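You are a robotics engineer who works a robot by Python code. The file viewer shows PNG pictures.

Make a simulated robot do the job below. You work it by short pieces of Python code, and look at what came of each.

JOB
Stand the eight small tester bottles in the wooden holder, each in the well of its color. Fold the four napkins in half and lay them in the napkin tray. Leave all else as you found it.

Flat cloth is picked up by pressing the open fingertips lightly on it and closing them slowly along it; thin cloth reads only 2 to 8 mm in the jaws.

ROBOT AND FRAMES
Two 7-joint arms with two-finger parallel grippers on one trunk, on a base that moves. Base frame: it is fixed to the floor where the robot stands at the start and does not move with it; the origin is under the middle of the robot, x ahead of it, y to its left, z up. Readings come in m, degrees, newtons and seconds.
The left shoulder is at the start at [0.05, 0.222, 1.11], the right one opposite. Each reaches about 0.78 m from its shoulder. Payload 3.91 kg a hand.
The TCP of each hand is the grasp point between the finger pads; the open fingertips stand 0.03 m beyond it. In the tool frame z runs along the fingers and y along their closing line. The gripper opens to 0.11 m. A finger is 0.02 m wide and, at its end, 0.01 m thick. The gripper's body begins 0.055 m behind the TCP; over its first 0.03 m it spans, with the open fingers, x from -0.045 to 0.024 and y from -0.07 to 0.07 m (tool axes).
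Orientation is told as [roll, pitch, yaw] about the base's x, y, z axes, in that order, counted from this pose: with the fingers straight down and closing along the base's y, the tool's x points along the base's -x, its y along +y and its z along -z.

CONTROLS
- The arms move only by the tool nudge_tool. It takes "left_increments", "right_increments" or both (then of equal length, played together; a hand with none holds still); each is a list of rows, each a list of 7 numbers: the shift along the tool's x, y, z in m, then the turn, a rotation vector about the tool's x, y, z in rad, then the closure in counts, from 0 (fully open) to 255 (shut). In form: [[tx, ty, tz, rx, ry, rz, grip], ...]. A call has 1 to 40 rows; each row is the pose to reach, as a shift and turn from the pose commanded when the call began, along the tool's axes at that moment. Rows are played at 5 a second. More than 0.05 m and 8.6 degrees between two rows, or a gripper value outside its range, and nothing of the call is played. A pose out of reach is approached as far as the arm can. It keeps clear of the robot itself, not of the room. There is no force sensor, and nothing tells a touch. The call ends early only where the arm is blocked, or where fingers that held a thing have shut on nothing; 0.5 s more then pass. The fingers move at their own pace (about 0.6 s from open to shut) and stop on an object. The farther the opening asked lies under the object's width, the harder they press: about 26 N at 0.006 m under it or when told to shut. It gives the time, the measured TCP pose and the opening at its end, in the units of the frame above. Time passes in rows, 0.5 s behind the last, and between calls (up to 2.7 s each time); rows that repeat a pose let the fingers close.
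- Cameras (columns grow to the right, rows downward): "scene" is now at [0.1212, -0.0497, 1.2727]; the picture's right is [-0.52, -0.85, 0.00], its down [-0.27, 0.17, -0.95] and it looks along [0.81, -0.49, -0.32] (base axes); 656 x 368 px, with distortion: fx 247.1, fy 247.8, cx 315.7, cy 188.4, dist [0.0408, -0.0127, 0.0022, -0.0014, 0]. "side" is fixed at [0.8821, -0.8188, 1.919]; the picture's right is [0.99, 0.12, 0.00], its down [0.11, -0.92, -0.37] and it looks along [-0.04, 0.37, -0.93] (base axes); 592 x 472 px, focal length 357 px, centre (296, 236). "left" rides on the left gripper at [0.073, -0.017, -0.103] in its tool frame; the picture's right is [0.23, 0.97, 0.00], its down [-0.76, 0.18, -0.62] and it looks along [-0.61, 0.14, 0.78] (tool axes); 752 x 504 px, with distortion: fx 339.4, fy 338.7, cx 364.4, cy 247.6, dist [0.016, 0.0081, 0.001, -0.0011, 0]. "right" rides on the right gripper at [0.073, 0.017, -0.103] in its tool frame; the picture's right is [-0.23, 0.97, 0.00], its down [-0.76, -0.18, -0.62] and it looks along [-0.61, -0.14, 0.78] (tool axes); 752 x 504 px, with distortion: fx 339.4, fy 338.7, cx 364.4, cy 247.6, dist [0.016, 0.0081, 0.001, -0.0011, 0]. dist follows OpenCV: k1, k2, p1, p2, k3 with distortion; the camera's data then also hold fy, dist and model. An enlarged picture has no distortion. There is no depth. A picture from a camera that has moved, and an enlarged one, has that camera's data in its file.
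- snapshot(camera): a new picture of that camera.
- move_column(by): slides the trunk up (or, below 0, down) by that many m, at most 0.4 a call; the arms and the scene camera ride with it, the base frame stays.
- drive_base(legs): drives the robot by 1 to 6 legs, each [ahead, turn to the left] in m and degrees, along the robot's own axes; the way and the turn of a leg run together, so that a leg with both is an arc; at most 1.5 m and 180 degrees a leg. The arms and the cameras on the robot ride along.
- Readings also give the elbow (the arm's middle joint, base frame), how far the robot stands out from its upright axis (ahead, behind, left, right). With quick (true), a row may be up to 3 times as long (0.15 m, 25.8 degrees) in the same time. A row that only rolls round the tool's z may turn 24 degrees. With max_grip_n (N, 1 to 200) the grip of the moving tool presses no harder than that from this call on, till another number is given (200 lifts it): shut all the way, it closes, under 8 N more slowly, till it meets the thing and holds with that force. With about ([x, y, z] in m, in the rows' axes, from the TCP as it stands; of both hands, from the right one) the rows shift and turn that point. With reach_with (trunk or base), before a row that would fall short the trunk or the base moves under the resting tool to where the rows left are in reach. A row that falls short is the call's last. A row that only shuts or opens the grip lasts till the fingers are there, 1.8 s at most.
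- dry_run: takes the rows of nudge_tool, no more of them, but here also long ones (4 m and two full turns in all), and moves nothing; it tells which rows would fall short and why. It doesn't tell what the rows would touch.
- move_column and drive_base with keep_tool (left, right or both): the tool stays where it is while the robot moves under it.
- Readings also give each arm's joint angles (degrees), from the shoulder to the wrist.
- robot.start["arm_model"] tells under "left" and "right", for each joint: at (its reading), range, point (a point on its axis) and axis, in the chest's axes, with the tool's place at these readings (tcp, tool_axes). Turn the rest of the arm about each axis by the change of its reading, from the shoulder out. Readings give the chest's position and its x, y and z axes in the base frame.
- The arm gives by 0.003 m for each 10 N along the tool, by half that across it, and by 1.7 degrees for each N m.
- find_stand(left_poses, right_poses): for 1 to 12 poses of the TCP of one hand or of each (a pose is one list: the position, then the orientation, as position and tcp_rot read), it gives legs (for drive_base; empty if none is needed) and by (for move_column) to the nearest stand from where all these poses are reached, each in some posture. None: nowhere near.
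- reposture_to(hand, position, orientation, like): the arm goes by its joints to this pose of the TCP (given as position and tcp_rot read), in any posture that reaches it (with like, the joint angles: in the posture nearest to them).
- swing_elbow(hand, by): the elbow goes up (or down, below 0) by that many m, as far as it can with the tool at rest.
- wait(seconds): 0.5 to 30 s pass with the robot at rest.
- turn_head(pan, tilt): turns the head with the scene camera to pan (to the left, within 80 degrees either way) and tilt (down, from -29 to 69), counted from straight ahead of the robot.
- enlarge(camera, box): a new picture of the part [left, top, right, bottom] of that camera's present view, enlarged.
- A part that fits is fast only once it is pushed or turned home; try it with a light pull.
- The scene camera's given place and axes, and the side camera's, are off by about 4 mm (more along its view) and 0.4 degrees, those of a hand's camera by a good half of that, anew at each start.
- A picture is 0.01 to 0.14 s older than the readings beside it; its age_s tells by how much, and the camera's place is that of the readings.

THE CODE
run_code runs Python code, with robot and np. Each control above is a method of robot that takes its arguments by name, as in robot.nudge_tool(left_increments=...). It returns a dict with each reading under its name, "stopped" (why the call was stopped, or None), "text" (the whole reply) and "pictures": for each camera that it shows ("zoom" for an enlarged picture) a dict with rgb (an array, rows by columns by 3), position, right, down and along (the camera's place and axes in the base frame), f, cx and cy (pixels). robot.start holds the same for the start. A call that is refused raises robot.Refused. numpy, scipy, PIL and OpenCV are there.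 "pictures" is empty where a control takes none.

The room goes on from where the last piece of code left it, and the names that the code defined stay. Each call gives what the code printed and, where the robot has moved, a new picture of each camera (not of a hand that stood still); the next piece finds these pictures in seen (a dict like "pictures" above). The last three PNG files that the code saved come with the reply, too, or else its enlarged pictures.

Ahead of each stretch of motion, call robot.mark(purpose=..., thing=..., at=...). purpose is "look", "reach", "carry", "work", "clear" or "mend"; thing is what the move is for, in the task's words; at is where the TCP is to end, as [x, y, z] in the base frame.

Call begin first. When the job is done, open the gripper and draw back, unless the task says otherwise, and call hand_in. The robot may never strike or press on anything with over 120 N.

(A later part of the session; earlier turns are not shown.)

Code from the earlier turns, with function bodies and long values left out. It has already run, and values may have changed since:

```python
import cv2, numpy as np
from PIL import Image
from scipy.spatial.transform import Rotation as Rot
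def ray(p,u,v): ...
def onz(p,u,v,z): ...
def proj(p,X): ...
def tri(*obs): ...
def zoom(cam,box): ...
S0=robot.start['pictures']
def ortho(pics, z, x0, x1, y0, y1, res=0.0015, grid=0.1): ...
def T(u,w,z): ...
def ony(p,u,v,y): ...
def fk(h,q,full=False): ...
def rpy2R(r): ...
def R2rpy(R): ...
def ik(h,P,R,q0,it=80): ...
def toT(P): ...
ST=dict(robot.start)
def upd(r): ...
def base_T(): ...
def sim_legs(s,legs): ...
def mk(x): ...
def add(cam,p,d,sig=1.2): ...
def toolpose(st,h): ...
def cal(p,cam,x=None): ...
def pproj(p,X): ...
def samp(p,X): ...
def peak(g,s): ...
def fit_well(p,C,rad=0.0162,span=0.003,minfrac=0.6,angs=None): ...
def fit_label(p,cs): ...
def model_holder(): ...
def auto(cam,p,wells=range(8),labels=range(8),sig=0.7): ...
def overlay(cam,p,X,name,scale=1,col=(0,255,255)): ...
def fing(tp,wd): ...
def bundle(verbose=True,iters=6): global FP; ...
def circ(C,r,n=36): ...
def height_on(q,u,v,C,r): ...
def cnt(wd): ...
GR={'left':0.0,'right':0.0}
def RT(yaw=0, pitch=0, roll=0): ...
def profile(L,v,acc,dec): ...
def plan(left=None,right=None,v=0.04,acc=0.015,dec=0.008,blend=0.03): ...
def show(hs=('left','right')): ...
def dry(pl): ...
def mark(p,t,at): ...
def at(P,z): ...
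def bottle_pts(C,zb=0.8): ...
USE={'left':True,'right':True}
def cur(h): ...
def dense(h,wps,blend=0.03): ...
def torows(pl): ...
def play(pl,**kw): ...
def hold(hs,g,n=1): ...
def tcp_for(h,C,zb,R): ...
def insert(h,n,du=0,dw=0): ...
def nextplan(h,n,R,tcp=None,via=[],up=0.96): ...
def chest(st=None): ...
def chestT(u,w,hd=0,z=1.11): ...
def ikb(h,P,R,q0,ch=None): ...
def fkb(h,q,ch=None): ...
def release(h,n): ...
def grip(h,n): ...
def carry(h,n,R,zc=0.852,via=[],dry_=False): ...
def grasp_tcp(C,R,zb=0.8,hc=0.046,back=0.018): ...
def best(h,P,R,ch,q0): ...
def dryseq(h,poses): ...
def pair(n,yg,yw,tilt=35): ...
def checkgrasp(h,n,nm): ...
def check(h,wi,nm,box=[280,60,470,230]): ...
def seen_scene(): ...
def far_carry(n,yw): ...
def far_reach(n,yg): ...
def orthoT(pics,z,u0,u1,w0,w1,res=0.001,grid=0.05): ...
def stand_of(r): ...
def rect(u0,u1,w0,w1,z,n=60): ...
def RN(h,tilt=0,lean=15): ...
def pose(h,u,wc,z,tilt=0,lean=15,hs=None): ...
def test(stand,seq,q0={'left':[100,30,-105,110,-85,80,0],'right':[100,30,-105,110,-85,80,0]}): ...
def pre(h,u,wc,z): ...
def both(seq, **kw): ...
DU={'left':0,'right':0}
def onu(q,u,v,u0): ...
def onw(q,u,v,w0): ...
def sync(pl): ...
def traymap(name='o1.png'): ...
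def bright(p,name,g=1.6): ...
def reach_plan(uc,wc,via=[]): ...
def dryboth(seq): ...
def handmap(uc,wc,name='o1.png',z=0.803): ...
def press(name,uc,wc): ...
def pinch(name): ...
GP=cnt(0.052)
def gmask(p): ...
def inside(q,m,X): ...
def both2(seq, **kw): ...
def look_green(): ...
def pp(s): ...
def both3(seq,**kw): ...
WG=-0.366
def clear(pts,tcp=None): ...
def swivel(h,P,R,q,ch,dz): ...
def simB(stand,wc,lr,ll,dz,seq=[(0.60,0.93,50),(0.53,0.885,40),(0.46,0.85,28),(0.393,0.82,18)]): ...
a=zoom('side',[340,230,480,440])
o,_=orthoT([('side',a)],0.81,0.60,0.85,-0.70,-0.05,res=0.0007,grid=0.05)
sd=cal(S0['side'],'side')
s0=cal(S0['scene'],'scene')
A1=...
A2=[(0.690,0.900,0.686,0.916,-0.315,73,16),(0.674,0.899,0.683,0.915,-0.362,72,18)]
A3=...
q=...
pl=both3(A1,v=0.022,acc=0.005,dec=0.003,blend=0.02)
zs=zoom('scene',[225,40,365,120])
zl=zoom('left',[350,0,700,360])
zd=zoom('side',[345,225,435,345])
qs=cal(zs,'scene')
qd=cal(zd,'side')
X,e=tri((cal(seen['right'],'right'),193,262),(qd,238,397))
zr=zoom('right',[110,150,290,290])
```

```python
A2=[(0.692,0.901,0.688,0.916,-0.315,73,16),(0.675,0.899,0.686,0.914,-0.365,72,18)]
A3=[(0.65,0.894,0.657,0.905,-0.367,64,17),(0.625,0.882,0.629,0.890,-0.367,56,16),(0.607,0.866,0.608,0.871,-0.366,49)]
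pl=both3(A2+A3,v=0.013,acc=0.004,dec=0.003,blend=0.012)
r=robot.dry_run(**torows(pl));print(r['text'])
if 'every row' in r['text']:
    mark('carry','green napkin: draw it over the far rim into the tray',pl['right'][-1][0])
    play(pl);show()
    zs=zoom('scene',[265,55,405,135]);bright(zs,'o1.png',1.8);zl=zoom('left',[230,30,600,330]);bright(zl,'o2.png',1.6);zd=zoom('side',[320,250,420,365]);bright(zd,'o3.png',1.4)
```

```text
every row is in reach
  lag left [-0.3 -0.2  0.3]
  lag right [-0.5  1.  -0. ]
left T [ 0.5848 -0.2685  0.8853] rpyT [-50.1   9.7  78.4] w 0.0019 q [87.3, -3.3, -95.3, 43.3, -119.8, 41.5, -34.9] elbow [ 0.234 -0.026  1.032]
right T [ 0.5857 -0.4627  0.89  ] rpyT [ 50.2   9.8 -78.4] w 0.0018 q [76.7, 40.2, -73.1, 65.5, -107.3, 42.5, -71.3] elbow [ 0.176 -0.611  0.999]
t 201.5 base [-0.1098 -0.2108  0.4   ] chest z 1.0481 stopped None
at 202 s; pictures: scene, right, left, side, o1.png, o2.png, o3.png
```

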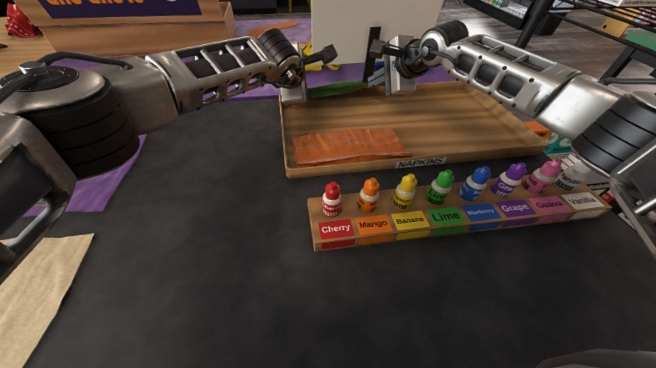

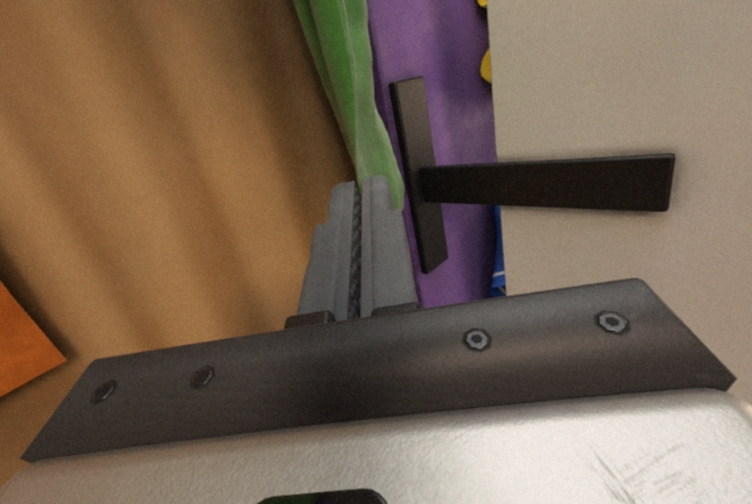

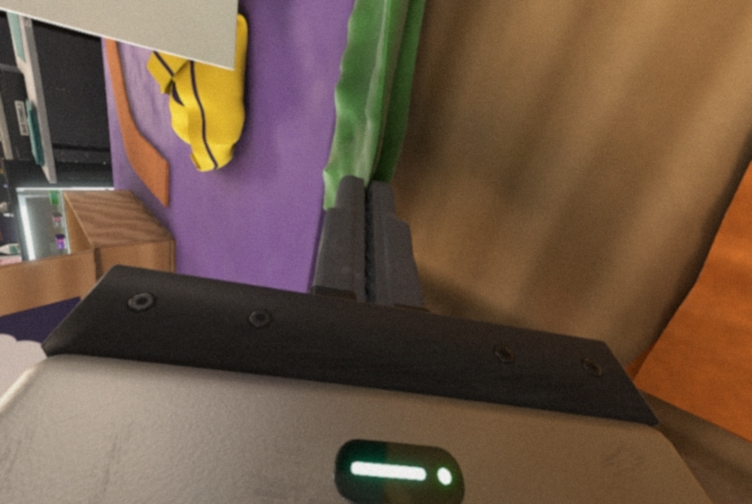

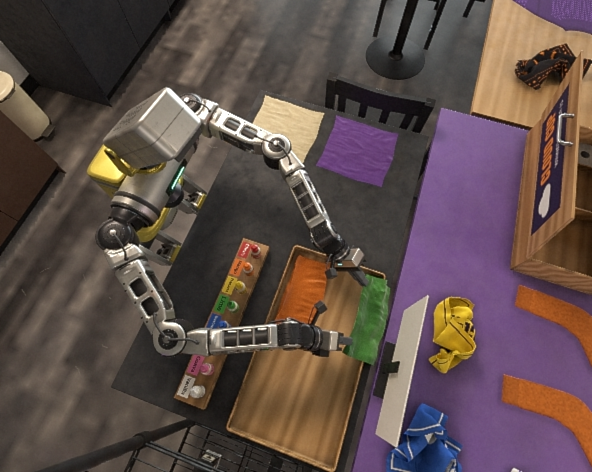

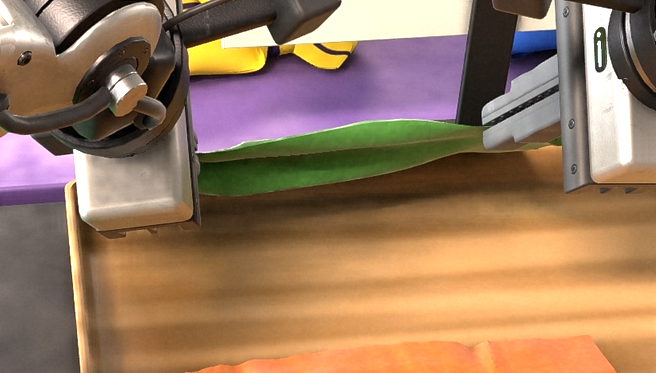

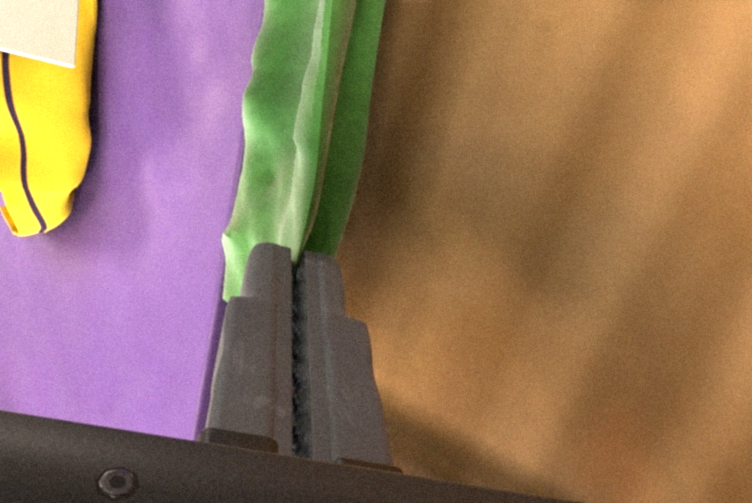

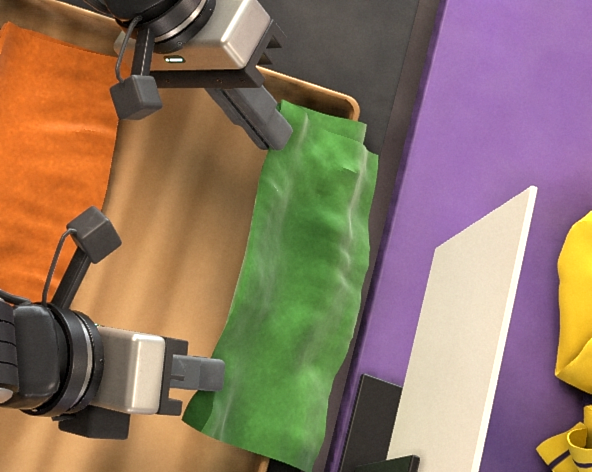

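```python
A4=[(0.588,0.85,0.588,0.853,-0.366,44),(0.566,0.838,0.567,0.839,-0.366,39),(0.533,0.825,0.533,0.825,-0.366,33)]
pl=both3(A4,v=0.012,acc=0.004,dec=0.003,blend=0.012)
mark('carry','green napkin: lay it down in the napkin tray',pl['right'][-1][0])
play(pl);show()
look_green()
bright(zoom('left',[130,60,500,330]),'o3.png',1.6)
```

```text
lag left [-0.2 -0.5  0.2]
  lag right [-0.6  0.4 -0. ]
left T [ 0.517  -0.2687  0.8495] rpyT [-34.1  12.3  81.6] w 0.0019 q [87.8, 2.1, -95.9, 57.4, -109.5, 53.3, -31.6] elbow [0.236 0.003 1.034]
right T [ 0.5166 -0.4634  0.8493] rpyT [ 33.8  12.5 -81.8] w 0.0018 q [75.5, 46.2, -75.0, 76.3, -102.6, 56.2, -65.0] elbow [ 0.155 -0.635  0.998]
t 204.1 base [-0.1098 -0.2108  0.4   ] chest z 1.0474 stopped None
at 204 s; pictures: scene, right, left, side, o1.png, o2.png, o3.png
```

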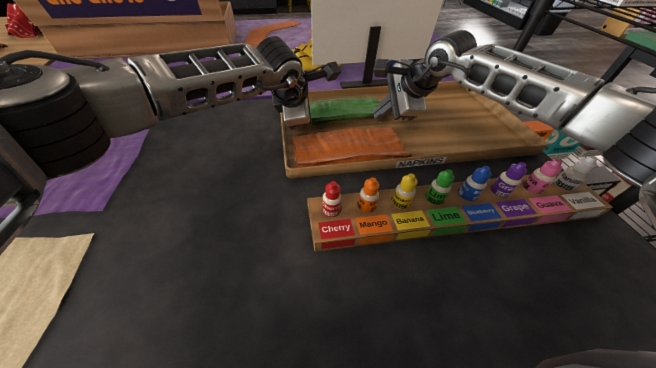

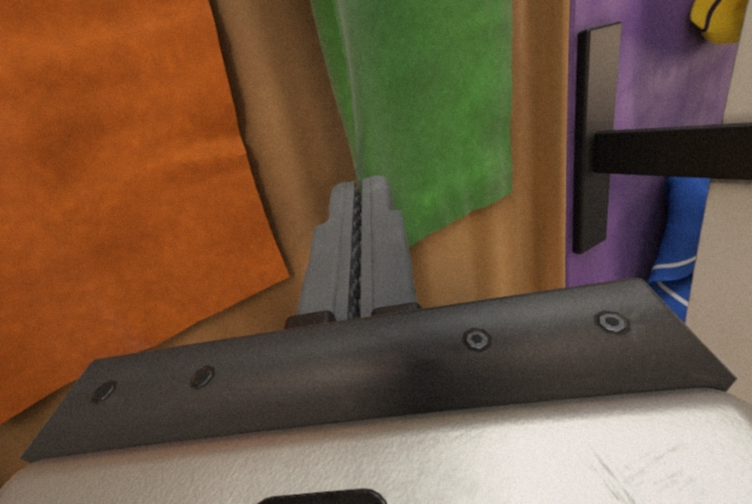

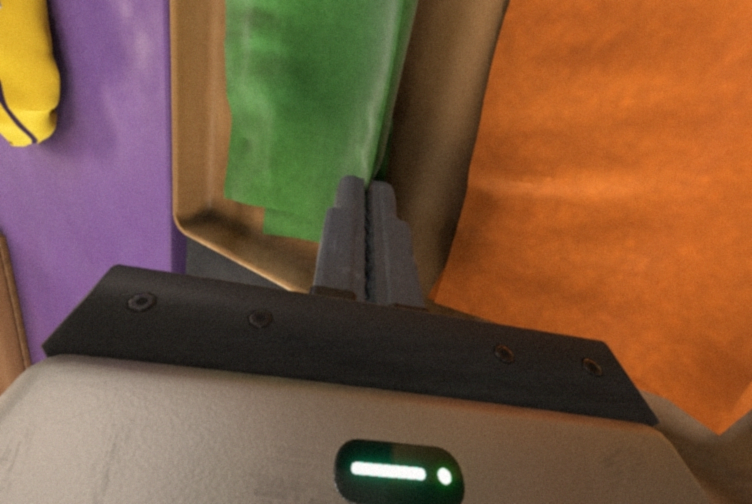

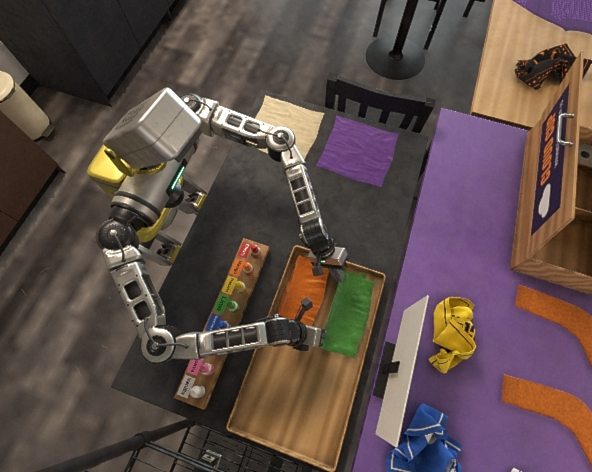

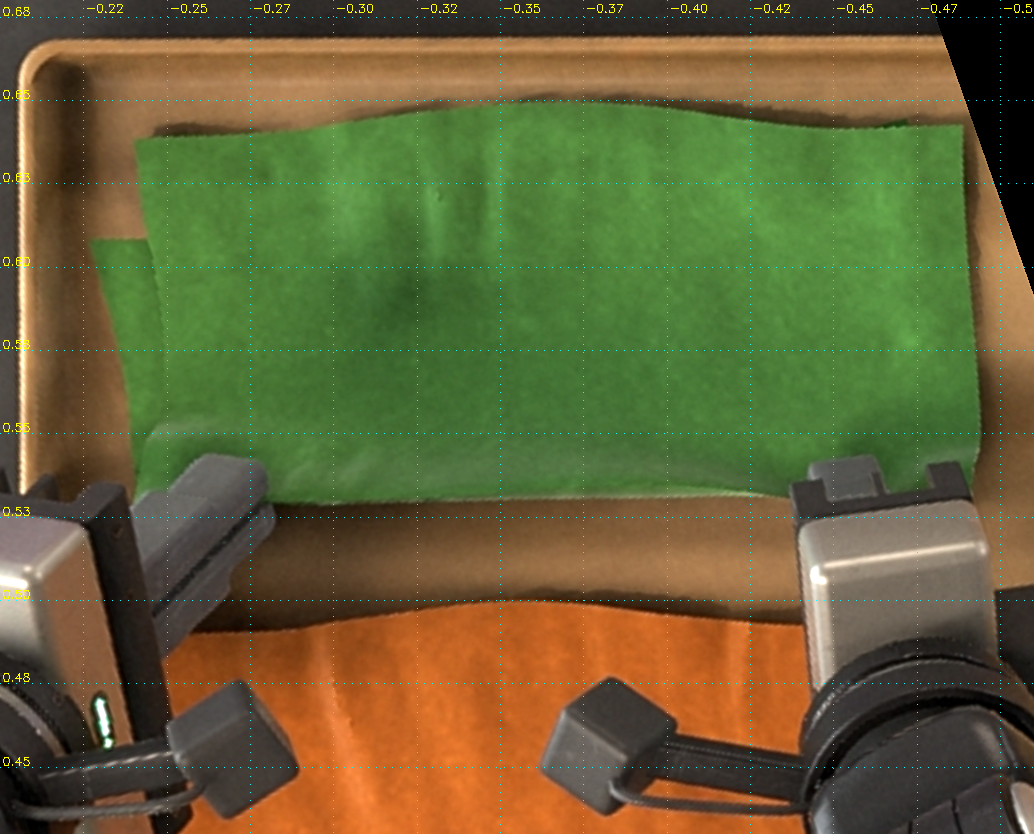

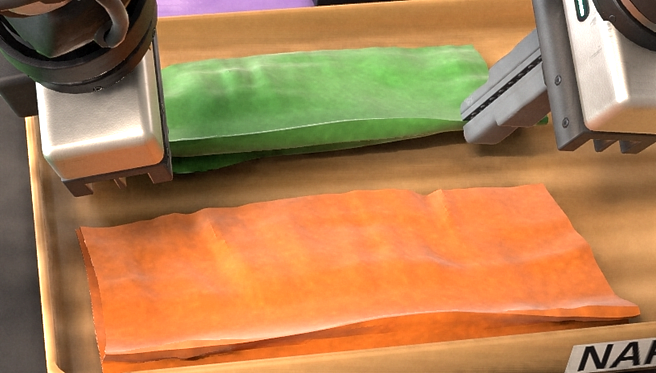

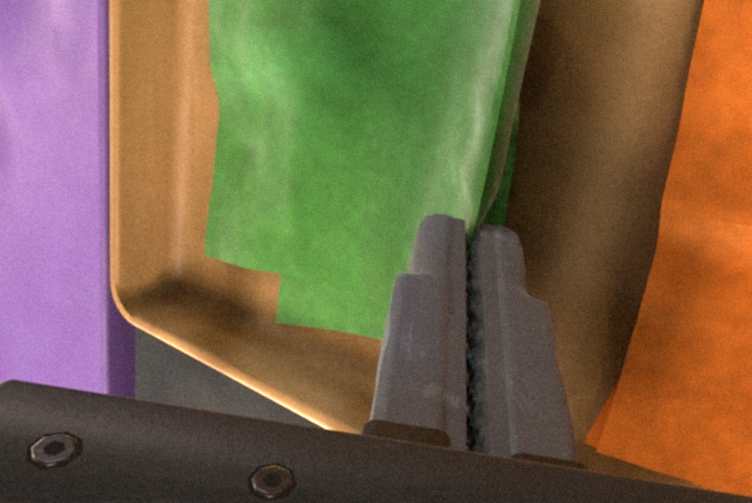

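```python
show()
```

```text
left T [ 0.517  -0.2687  0.8495] rpyT [-34.1  12.3  81.6] w 0.0019 q [87.8, 2.1, -95.9, 57.4, -109.5, 53.3, -31.6] elbow [0.236 0.003 1.034]
right T [ 0.5166 -0.4634  0.8493] rpyT [ 33.8  12.5 -81.8] w 0.0018 q [75.5, 46.2, -75.0, 76.3, -102.6, 56.2, -65.0] elbow [ 0.155 -0.635  0.998]
t 204.1 base [-0.1098 -0.2108  0.4   ] chest z 1.0474 stopped None
at 204 s; pictures: none, as the robot has not moved
```

```python
print(DU,GR,USE,GP)
ps=robot.snapshot(camera='scene')['pictures']['scene'];pd=robot.snapshot(camera='side')['pictures']['side']
Image.fromarray(cv2.resize(ps['rgb'],None,fx=2,fy=2,interpolation=cv2.INTER_CUBIC)).save('o2.png')
Image.fromarray(cv2.resize(pd['rgb'],None,fx=2,fy=2,interpolation=cv2.INTER_CUBIC)).save('o3.png')
traymap('o1.png')
```

```text
{'left': 0, 'right': 0} {'left': 255, 'right': 255} {'left': True, 'right': True} 134.45454545454547
at 204 s; pictures: o2.png, o3.png, o1.png
```

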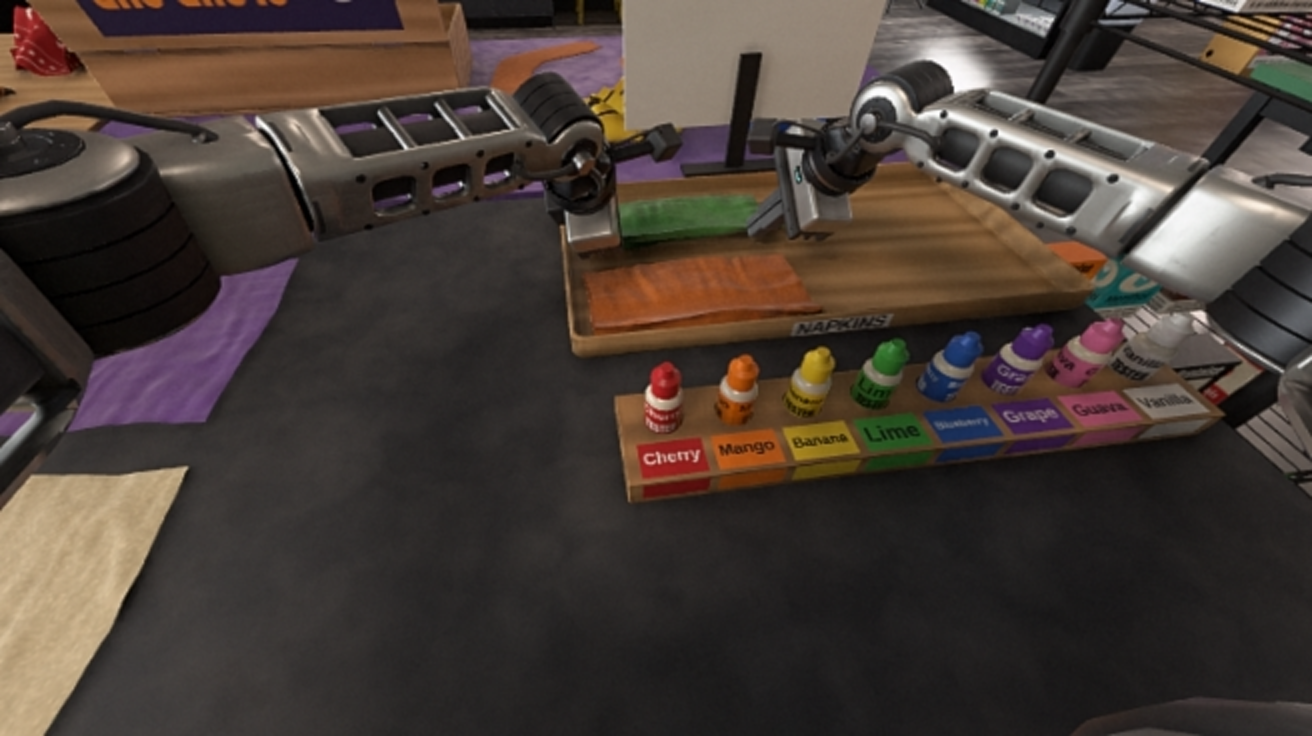

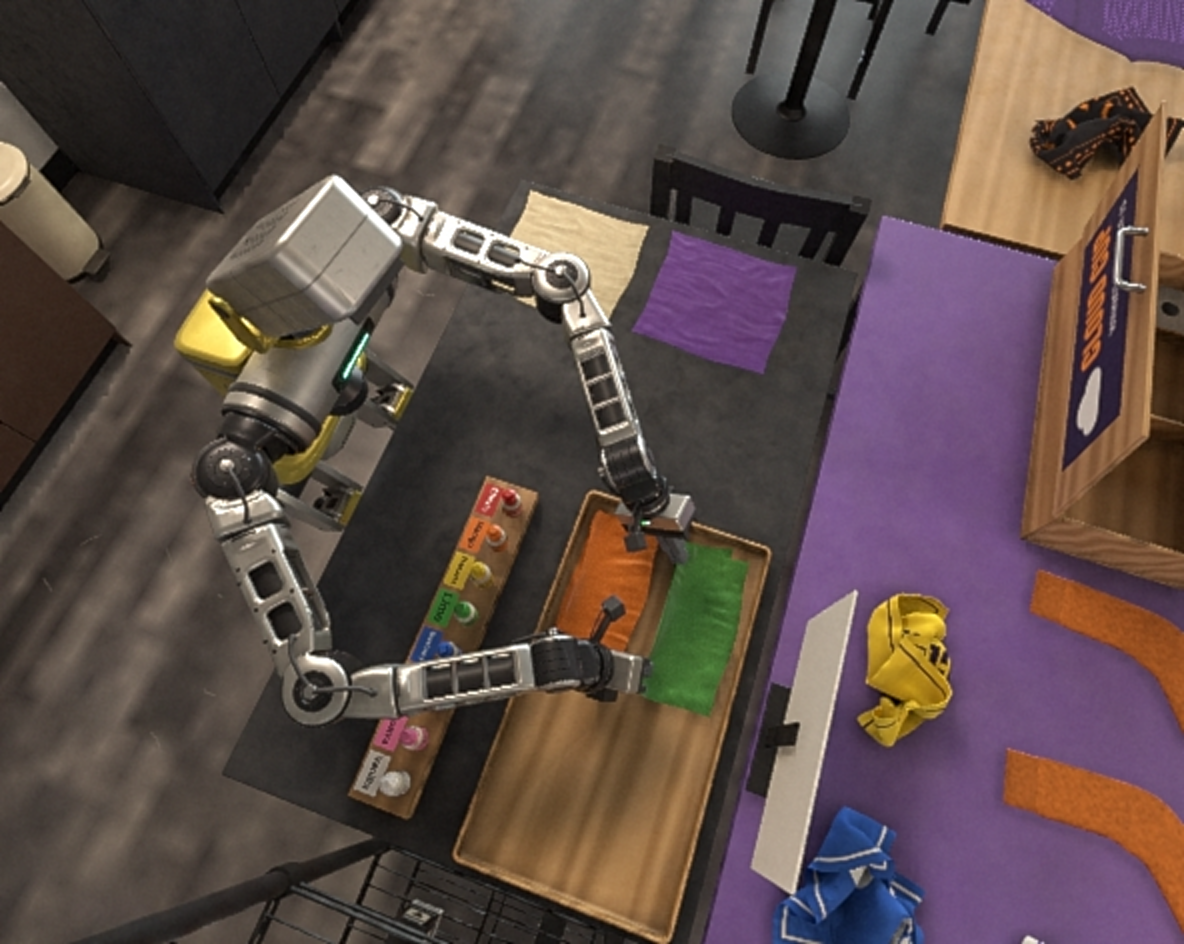

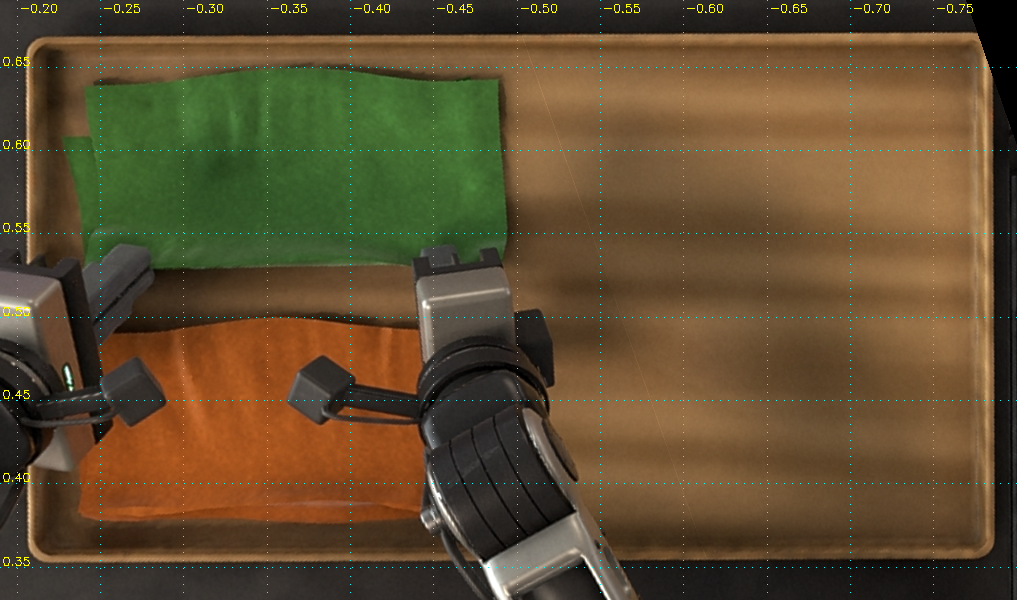

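```python
print(robot.start['arm_model']['right'] if 0 else [ (j['range']) for j in robot.start['arm_model']['right']['joints']] if 'joints' in robot.start['arm_model']['right'] else robot.start['arm_model']['right'].keys())
mark('clear','green napkin',pose('right',0.49,-0.366,0.92,30)[0])
play(hold(['left','right'],cnt(0.022)))
pl=both([(0.512,-0.366,0.852,33,cnt(0.026)),(0.49,-0.366,0.92,30,cnt(0.04))],v=0.025,acc=0.006,dec=0.008,blend=0.02)
play(pl);show()
look_green()
```

```text
dict_keys(['at', 'range', 'point', 'axis', 'slides', 'tcp', 'tool_axes'])
  lag left [-0.1 -0.3  0.1]
  lag right [-0.4  0.1 -0. ]
  lag left [-0.2  0.   0.2]
  lag right [-0.4  0.4  0. ]
left T [ 0.4753 -0.2682  0.9453] rpyT [-31.   13.1  82.3] w 0.0399 q [97.6, 6.9, -90.6, 69.6, -102.9, 65.7, -27.6] elbow [0.234 0.028 1.087]
right T [ 0.4751 -0.4633  0.9451] rpyT [ 30.8  12.8 -82.6] w 0.0397 q [84.7, 51.3, -71.4, 86.6, -98.1, 71.3, -59.3] elbow [ 0.141 -0.654  1.035]
t 206.7 base [-0.1098 -0.2108  0.4   ] chest z 1.0474 stopped None
at 207 s; pictures: scene, right, left, side, o1.png, o2.png
```

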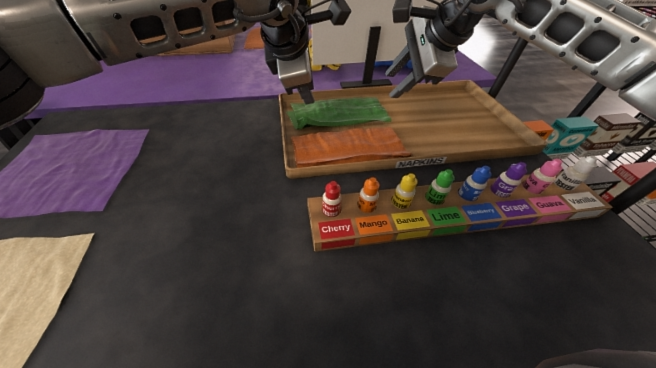

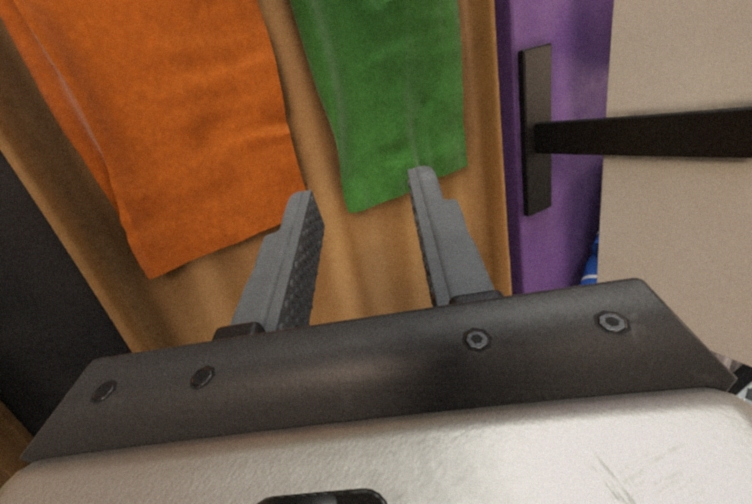

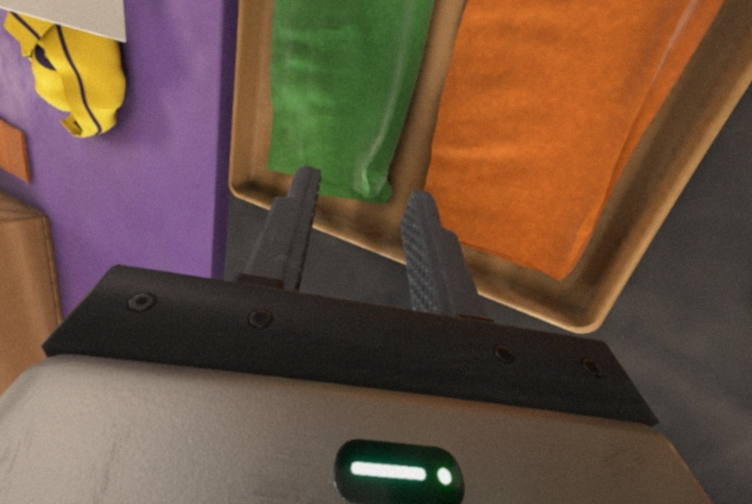

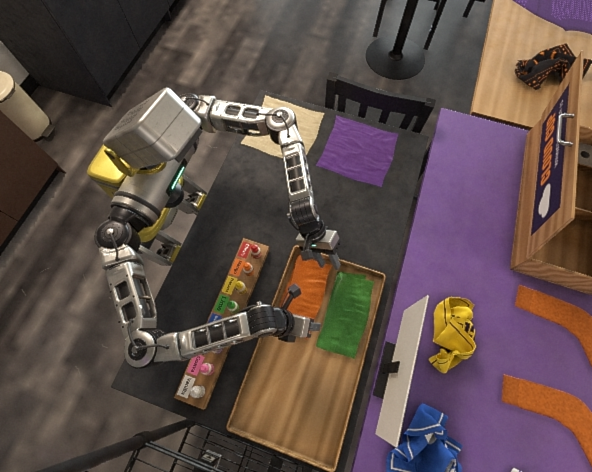

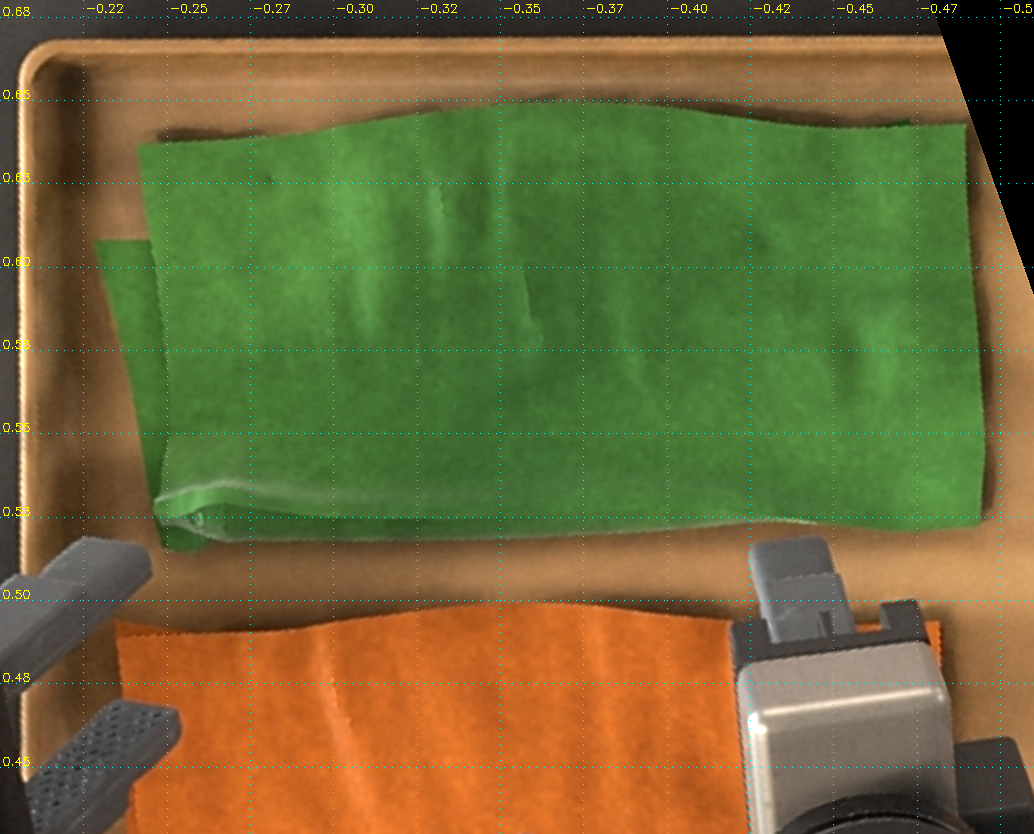

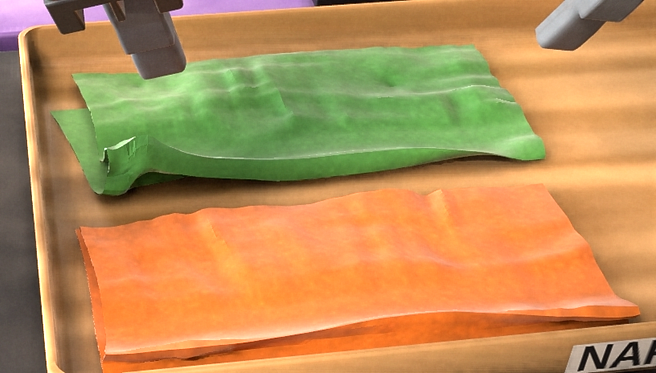

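```python
print(robot.start['arm_model']['right']['range'],robot.start['arm_model']['left']['range'])
a=zoom('left',[260,90,440,220]);bright(a,'o1.png',1.4)
b=zoom('scene',[280,92,345,135]);bright(b,'o2.png',1.8)
c=zoom('side',[322,258,387,310]);bright(c,'o3.png',1.4)
```

```text
[[-66.0, 170.0], [-23.0, 147.0], [-147.0, 147.0], [2.0, 144.0], [-164.0, 164.0], [-115.0, 115.0], [-172.0, 172.0]] [[-66.0, 170.0], [-23.0, 147.0], [-147.0, 147.0], [2.0, 144.0], [-164.0, 164.0], [-115.0, 115.0], [-172.0, 172.0]]
at 207 s; pictures: o1.png, o2.png, o3.png
```

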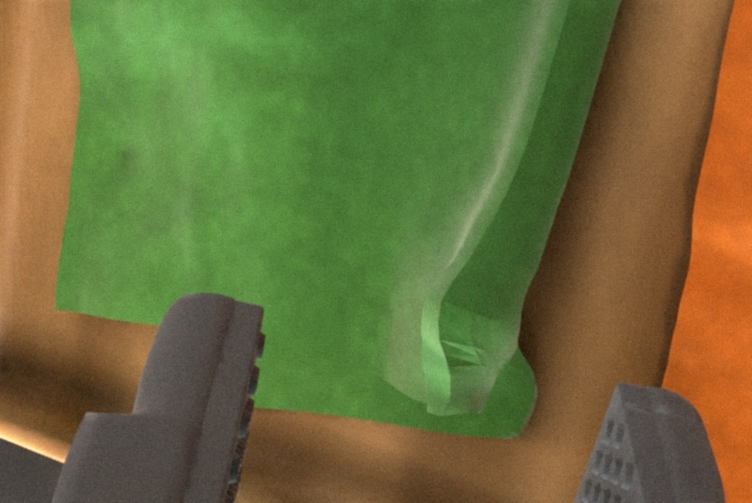

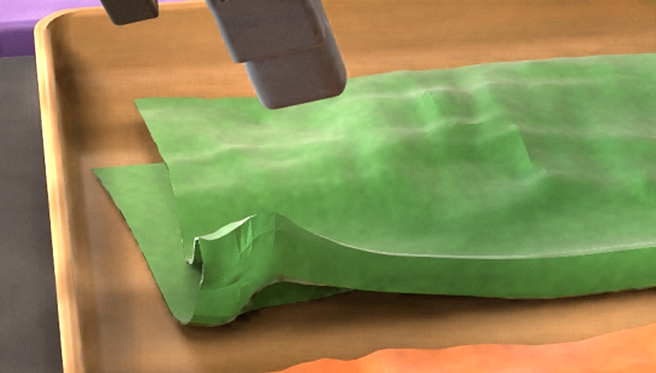

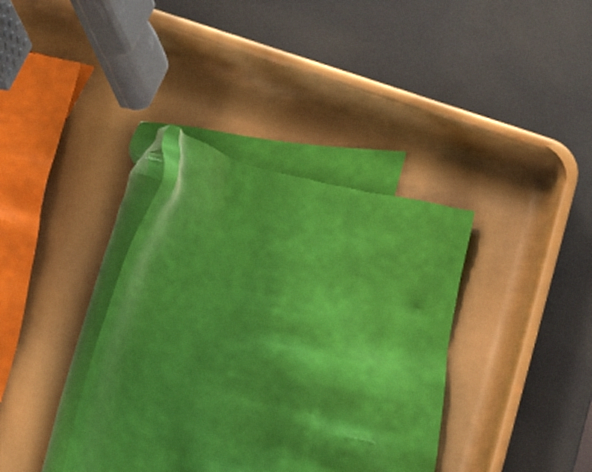

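```python
A_,B_,C_=cal(a,'left'),cal(b,'scene'),cal(c,'side')
pts={'lowcorner':[(B_,93,169),(C_,405,151)],
'topcorner':[(A_,57,310),(B_,135,100),(C_,474,212)],
'lowfold':[(A_,519,437),(B_,183,324),(C_,142,123)],
'crestL':[(A_,430,412),(B_,196,237),(C_,176,126)],
'crestR':[(A_,432,303),(B_,262,213),(C_,170,177)],
'topbase':[(A_,385,378),(B_,189,263)]}
for k,v in pts.items():
    X,e=tri(*v);print(k,toT(X).round(4),e)
def tip(u,w,z,R): return T(u,w,z)-0.03*R[:,2],R
q=np.array(ST['right_joint angles'],float)
for (u,w,z,R) in [(0.44,-0.42,0.86,RT(-45,10)),(0.44,-0.42,0.807,RT(0,10)),(0.44,-0.55,0.807,RT(0,10)),(0.44,-0.692,0.807,RT(0,10)),(0.5,-0.6,0.88,RT(-10,25)),(0.585,-0.43,0.807,RT(-22,38)),(0.585,-0.56,0.807,RT(-22,38)),(0.585,-0.70,0.807,RT(-22,38))]:
    P,R=tip(u,w,z,R);q,e=ikb('right',P,R,q);pts_=fkb('right',q)[2]
    print((u,w,z),q.round(0),round(e,4),'elbow',toT(pts_[3]).round(3),'clear',round(clear(pts_),3))
```

```text
lowcorner [ 0.6086 -0.2264  0.8055] [0.0001, 0.0001]
topcorner [ 0.6363 -0.241   0.8119] [0.002, 0.0011, 0.0011]
lowfold [ 0.5166 -0.2474  0.8094] [0.0011, 0.0006, 0.0015]
crestL [ 0.5277 -0.2521  0.8306] [0.0012, 0.0006, 0.0007]
crestR [ 0.531  -0.2719  0.8341] [0.0003, 0.0003, 0.0004]
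topbase [ 0.5482 -0.2502  0.8095] [0.0013, 0.0013]
(0.44, -0.42, 0.86) [  90.   34.  -85.   80. -101.   95.  -90.] 0.0 elbow [ 0.198 -0.584  1.05 ] clear 0.182
(0.44, -0.42, 0.807) [  85.   40.  -86.   84. -101.   83. -135.] 0.0 elbow [ 0.182 -0.607  1.026] clear 0.161
(0.44, -0.55, 0.807) [  84.   53.  -85.   79.  -98.   80. -153.] 0.0 elbow [ 0.135 -0.659  1.029] clear 0.125
(0.44, -0.692, 0.807) [  90.   61.  -96.   66.  -92.   74. -170.] 0.0189 elbow [ 0.103 -0.684  1.046] clear 0.1
(0.5, -0.6, 0.88) [  96.   54.  -94.   74. -100.   71. -148.] 0.0 elbow [ 0.131 -0.662  1.067] clear 0.124
(0.585, -0.43, 0.807) [  88.   24. -100.   60. -123.   63. -109.] 0.0001 elbow [ 0.221 -0.534  1.032] clear 0.232
(0.585, -0.56, 0.807) [  87.   37.  -99.   59. -118.   55. -123.] 0.0001 elbow [ 0.189 -0.597  1.032] clear 0.17
(0.585, -0.7, 0.807) [  84.   41.  -94.   39. -102.   46. -153.] 0.0001 elbow [ 0.176 -0.615  1.022] clear 0.126
at 207 s; pictures: none, as the robot has not moved
```

```python
def edge(u,w,z,lean,tilt=0):
    R=RN('right',tilt,lean);return T(u,w,z)-0.01*R[:,0]-0.03*R[:,2],R
G5=cnt(0.055)
q=np.array(ST['right_joint angles'],float)
for P,R in [edge(0.44,-0.458,0.85,-3),edge(0.44,-0.458,0.8055,-3),edge(0.44,-0.6,0.8055,-9),edge(0.44,-0.73,0.8055,-16)]:
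    q,e=ikb('right',P,R,q);pts_=fkb('right',q)[2]
    print(q.round(0),round(e,4),'elbow',toT(pts_[3]).round(3),'wrist',toT(pts_[5]).round(3),'clear',round(clear(pts_),3))
P0,Rr=cur('right')
print(robot.dry_run(right_increments=[[float(x) for x in np.r_[Rr.T@(P-P0),Rot.from_matrix(Rr.T@R).as_rotvec()]]+[int(G5)] for P,R in [edge(0.44,-0.458,0.85,-3),edge(0.44,-0.458,0.8055,-3),edge(0.44,-0.6,0.8055,-9),edge(0.44,-0.73,0.8055,-16)]])['text'])
```

```text
[ 88.  37. -82.  71. -96.  98. -57.] 0.0 elbow [ 0.19  -0.597  1.041] wrist [ 0.44  -0.456  1.07 ] clear 0.17
[ 84.  37. -83.  71. -98.  93. -57.] 0.0 elbow [ 0.188 -0.598  1.022] wrist [ 0.44  -0.456  1.026] clear 0.17
[  85.   47.  -85.   63. -102.   92.  -74.] 0.0 elbow [ 0.158 -0.637  1.029] wrist [ 0.44  -0.575  1.024] clear 0.138
[  86.   48.  -88.   44. -107.   87.  -93.] 0.0001 elbow [ 0.154 -0.641  1.033] wrist [ 0.44  -0.679  1.02 ] clear 0.097
every row is in reach
at 207 s; pictures: scene, side
```

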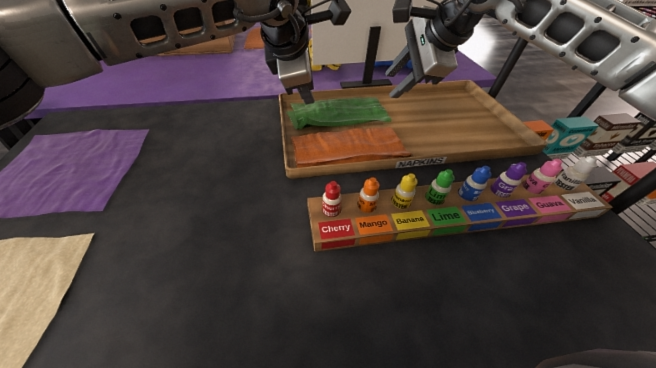

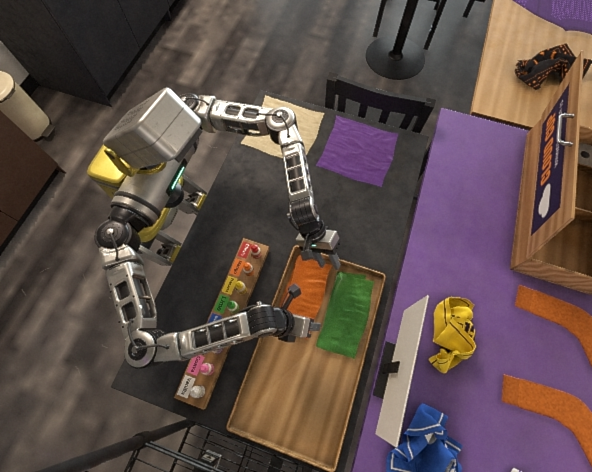

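```python
mark('reach','orange napkin',edge(0.44,-0.458,0.8055,-3)[0])
play(plan(right=[edge(0.44,-0.458,0.85,-3)+(G5,),edge(0.44,-0.458,0.8055,-3)+(G5,)],v=0.03,acc=0.012,dec=0.003,blend=0.03));show(('right',))
bright(zoom('right',[200,80,520,290]),'o1.png',1.3);bright(zoom('scene',[280,90,440,180]),'o2.png',1.7)
```

```text
lag right [-0.1  0.6  1.4]
right T [ 0.4399 -0.4659  0.8374] rpyT [  0.1  -3.  -90. ] w 0.0547 q [83.5, 37.3, -82.7, 70.7, -98.5, 93.0, -56.9] elbow [ 0.188 -0.597  1.022]
t 210.0 base [-0.1098 -0.2108  0.4   ] chest z 1.0475 stopped None
at 210 s; pictures: scene, right, side, o1.png, o2.png
```

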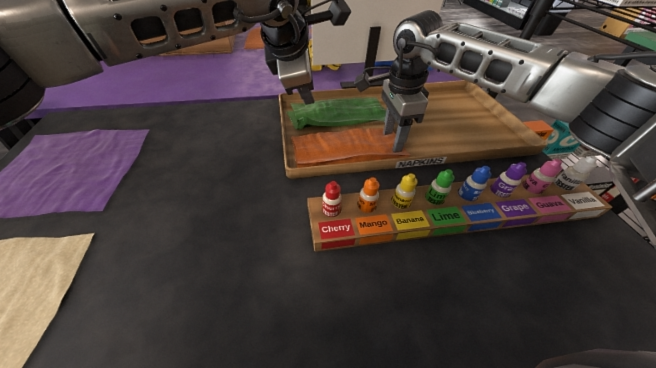

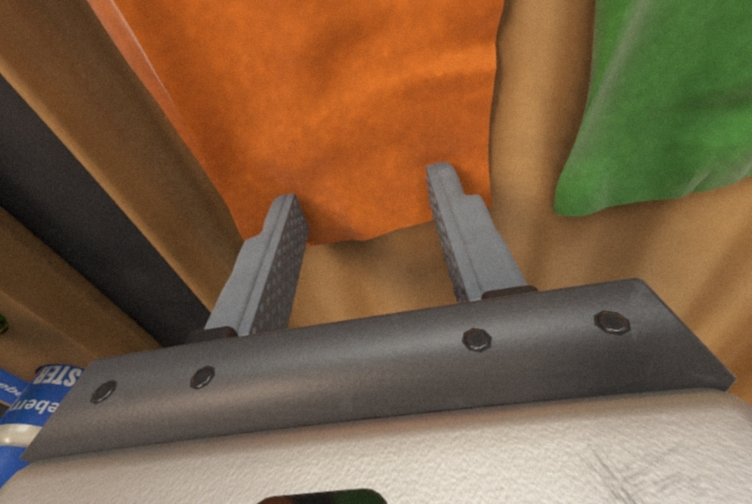

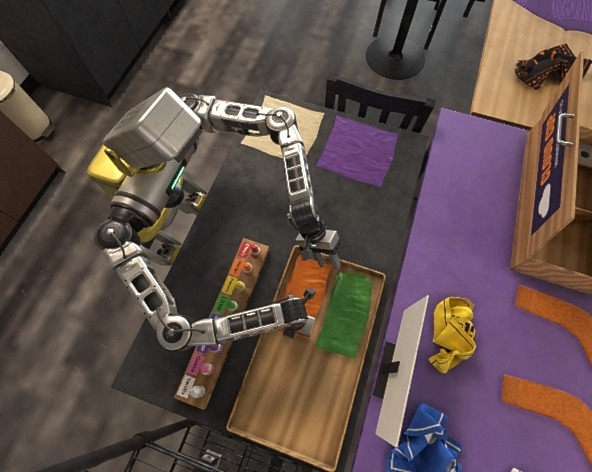

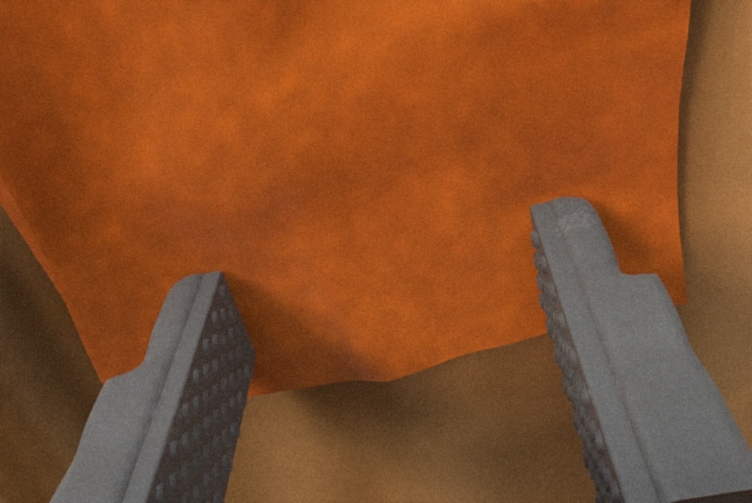

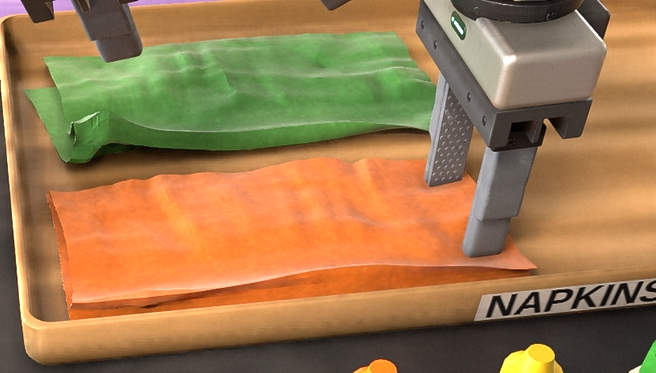

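```python
def slide_wp(w0,w1,l0,l1,u,z,n=6): return [edge(u,w0+(w1-w0)*k/n,z,l0+(l1-l0)*k/n) for k in range(1,n+1)]
mark('carry','orange napkin',edge(0.44,-0.73,0.8053,-16)[0])
play(plan(right=slide_wp(-0.458,-0.498,-3,-5,0.44,0.8053,2),v=0.012,acc=0.004,dec=0.006));show(('right',))
traymap('o1.png');bright(zoom('scene',[280,90,460,190]),'o2.png',1.7)
```

```text
lag right [-0.2  0.9  1.4]
right T [ 0.4398 -0.5044  0.8375] rpyT [  0.2  -4.8 -89.8] w 0.0547 q [83.7, 40.7, -83.2, 70.0, -99.6, 93.0, -61.2] elbow [ 0.178 -0.612  1.024]
t 211.5 base [-0.1098 -0.2108  0.4   ] chest z 1.0475 stopped None
at 211 s; pictures: scene, right, side, o1.png, o2.png
```

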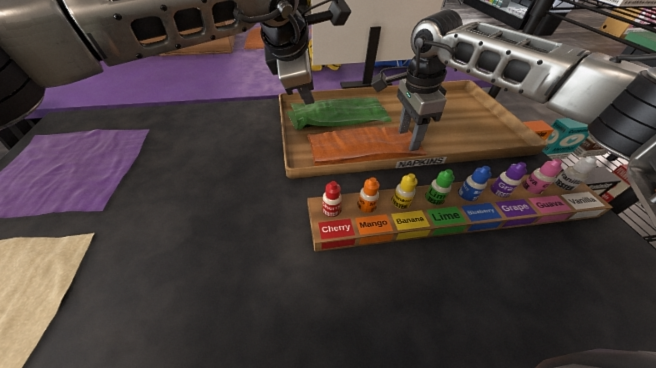

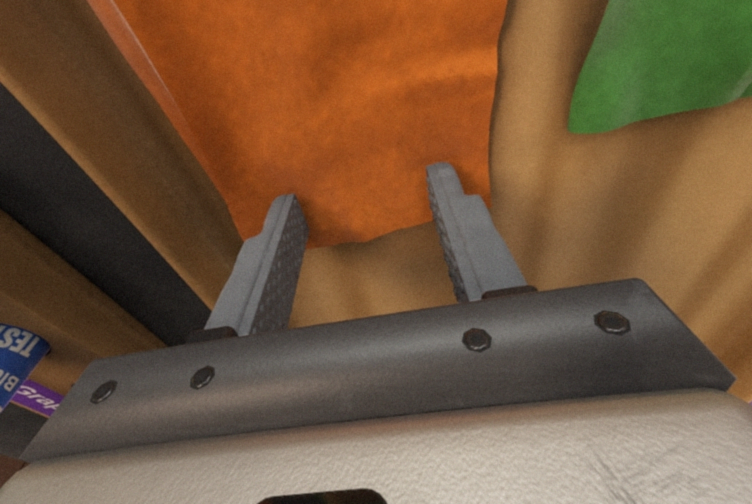

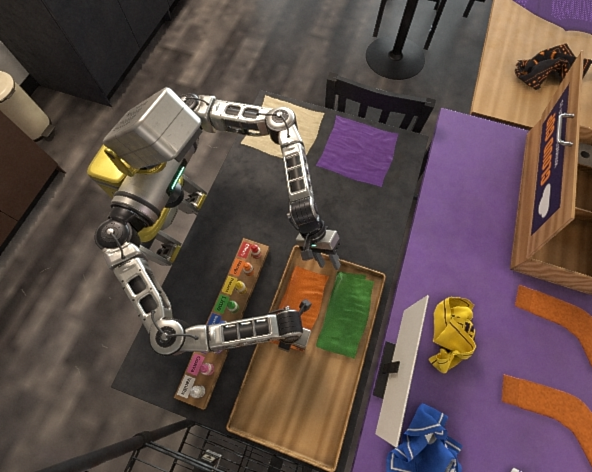

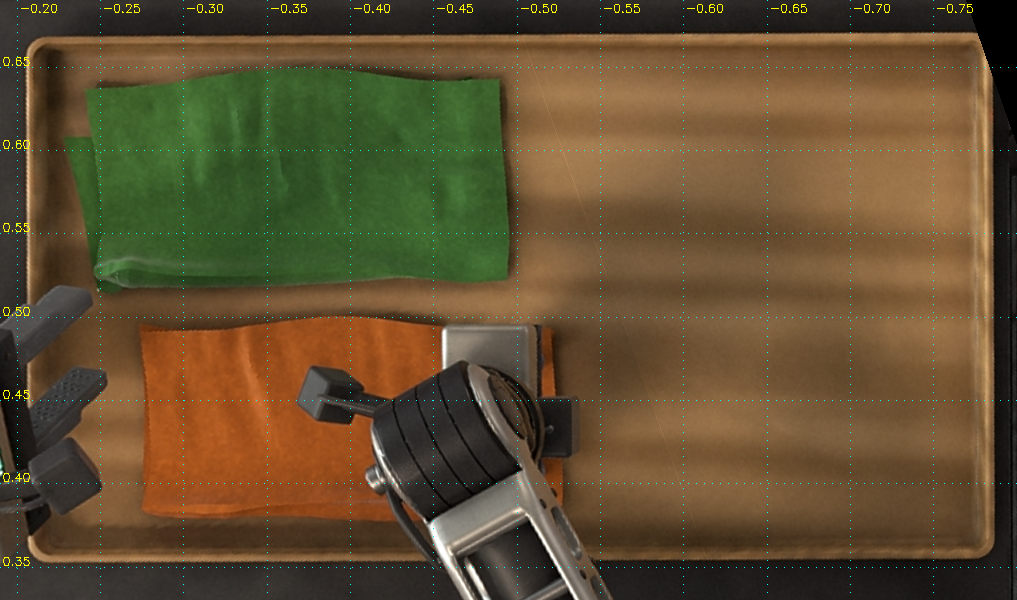

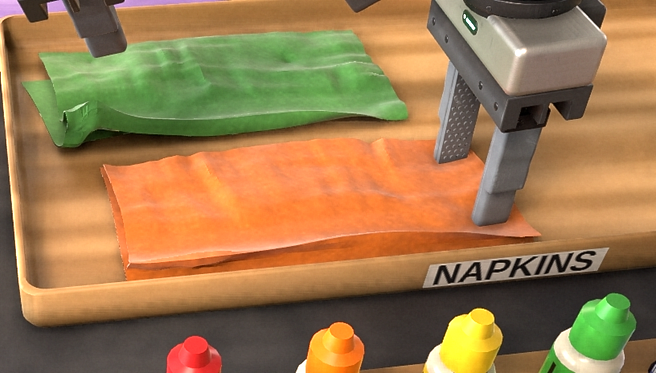

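```python
wp=[edge(0.44-0.003*k/6,-0.498-0.235*k/6,0.8053+0.0003*k/6,-5-11*k/6) for k in range(1,7)]
mark('carry','orange napkin',wp[-1][0])
play(plan(right=wp,v=0.022,acc=0.005,dec=0.005));show(('right',))
traymap('o1.png');bright(zoom('scene',[350,70,560,190]),'o2.png',1.7)
```

```text
lag right [-0.7  0.2  1.3]
right T [ 0.4363 -0.7341  0.8385] rpyT [  0. -16. -90.] w 0.0547 q [85.5, 49.1, -86.7, 45.5, -108.0, 87.0, -92.7] elbow [ 0.15  -0.645  1.032]
t 214.8 base [-0.1098 -0.2108  0.4   ] chest z 1.0474 stopped None
at 215 s; pictures: scene, right, side, o1.png, o2.png
```

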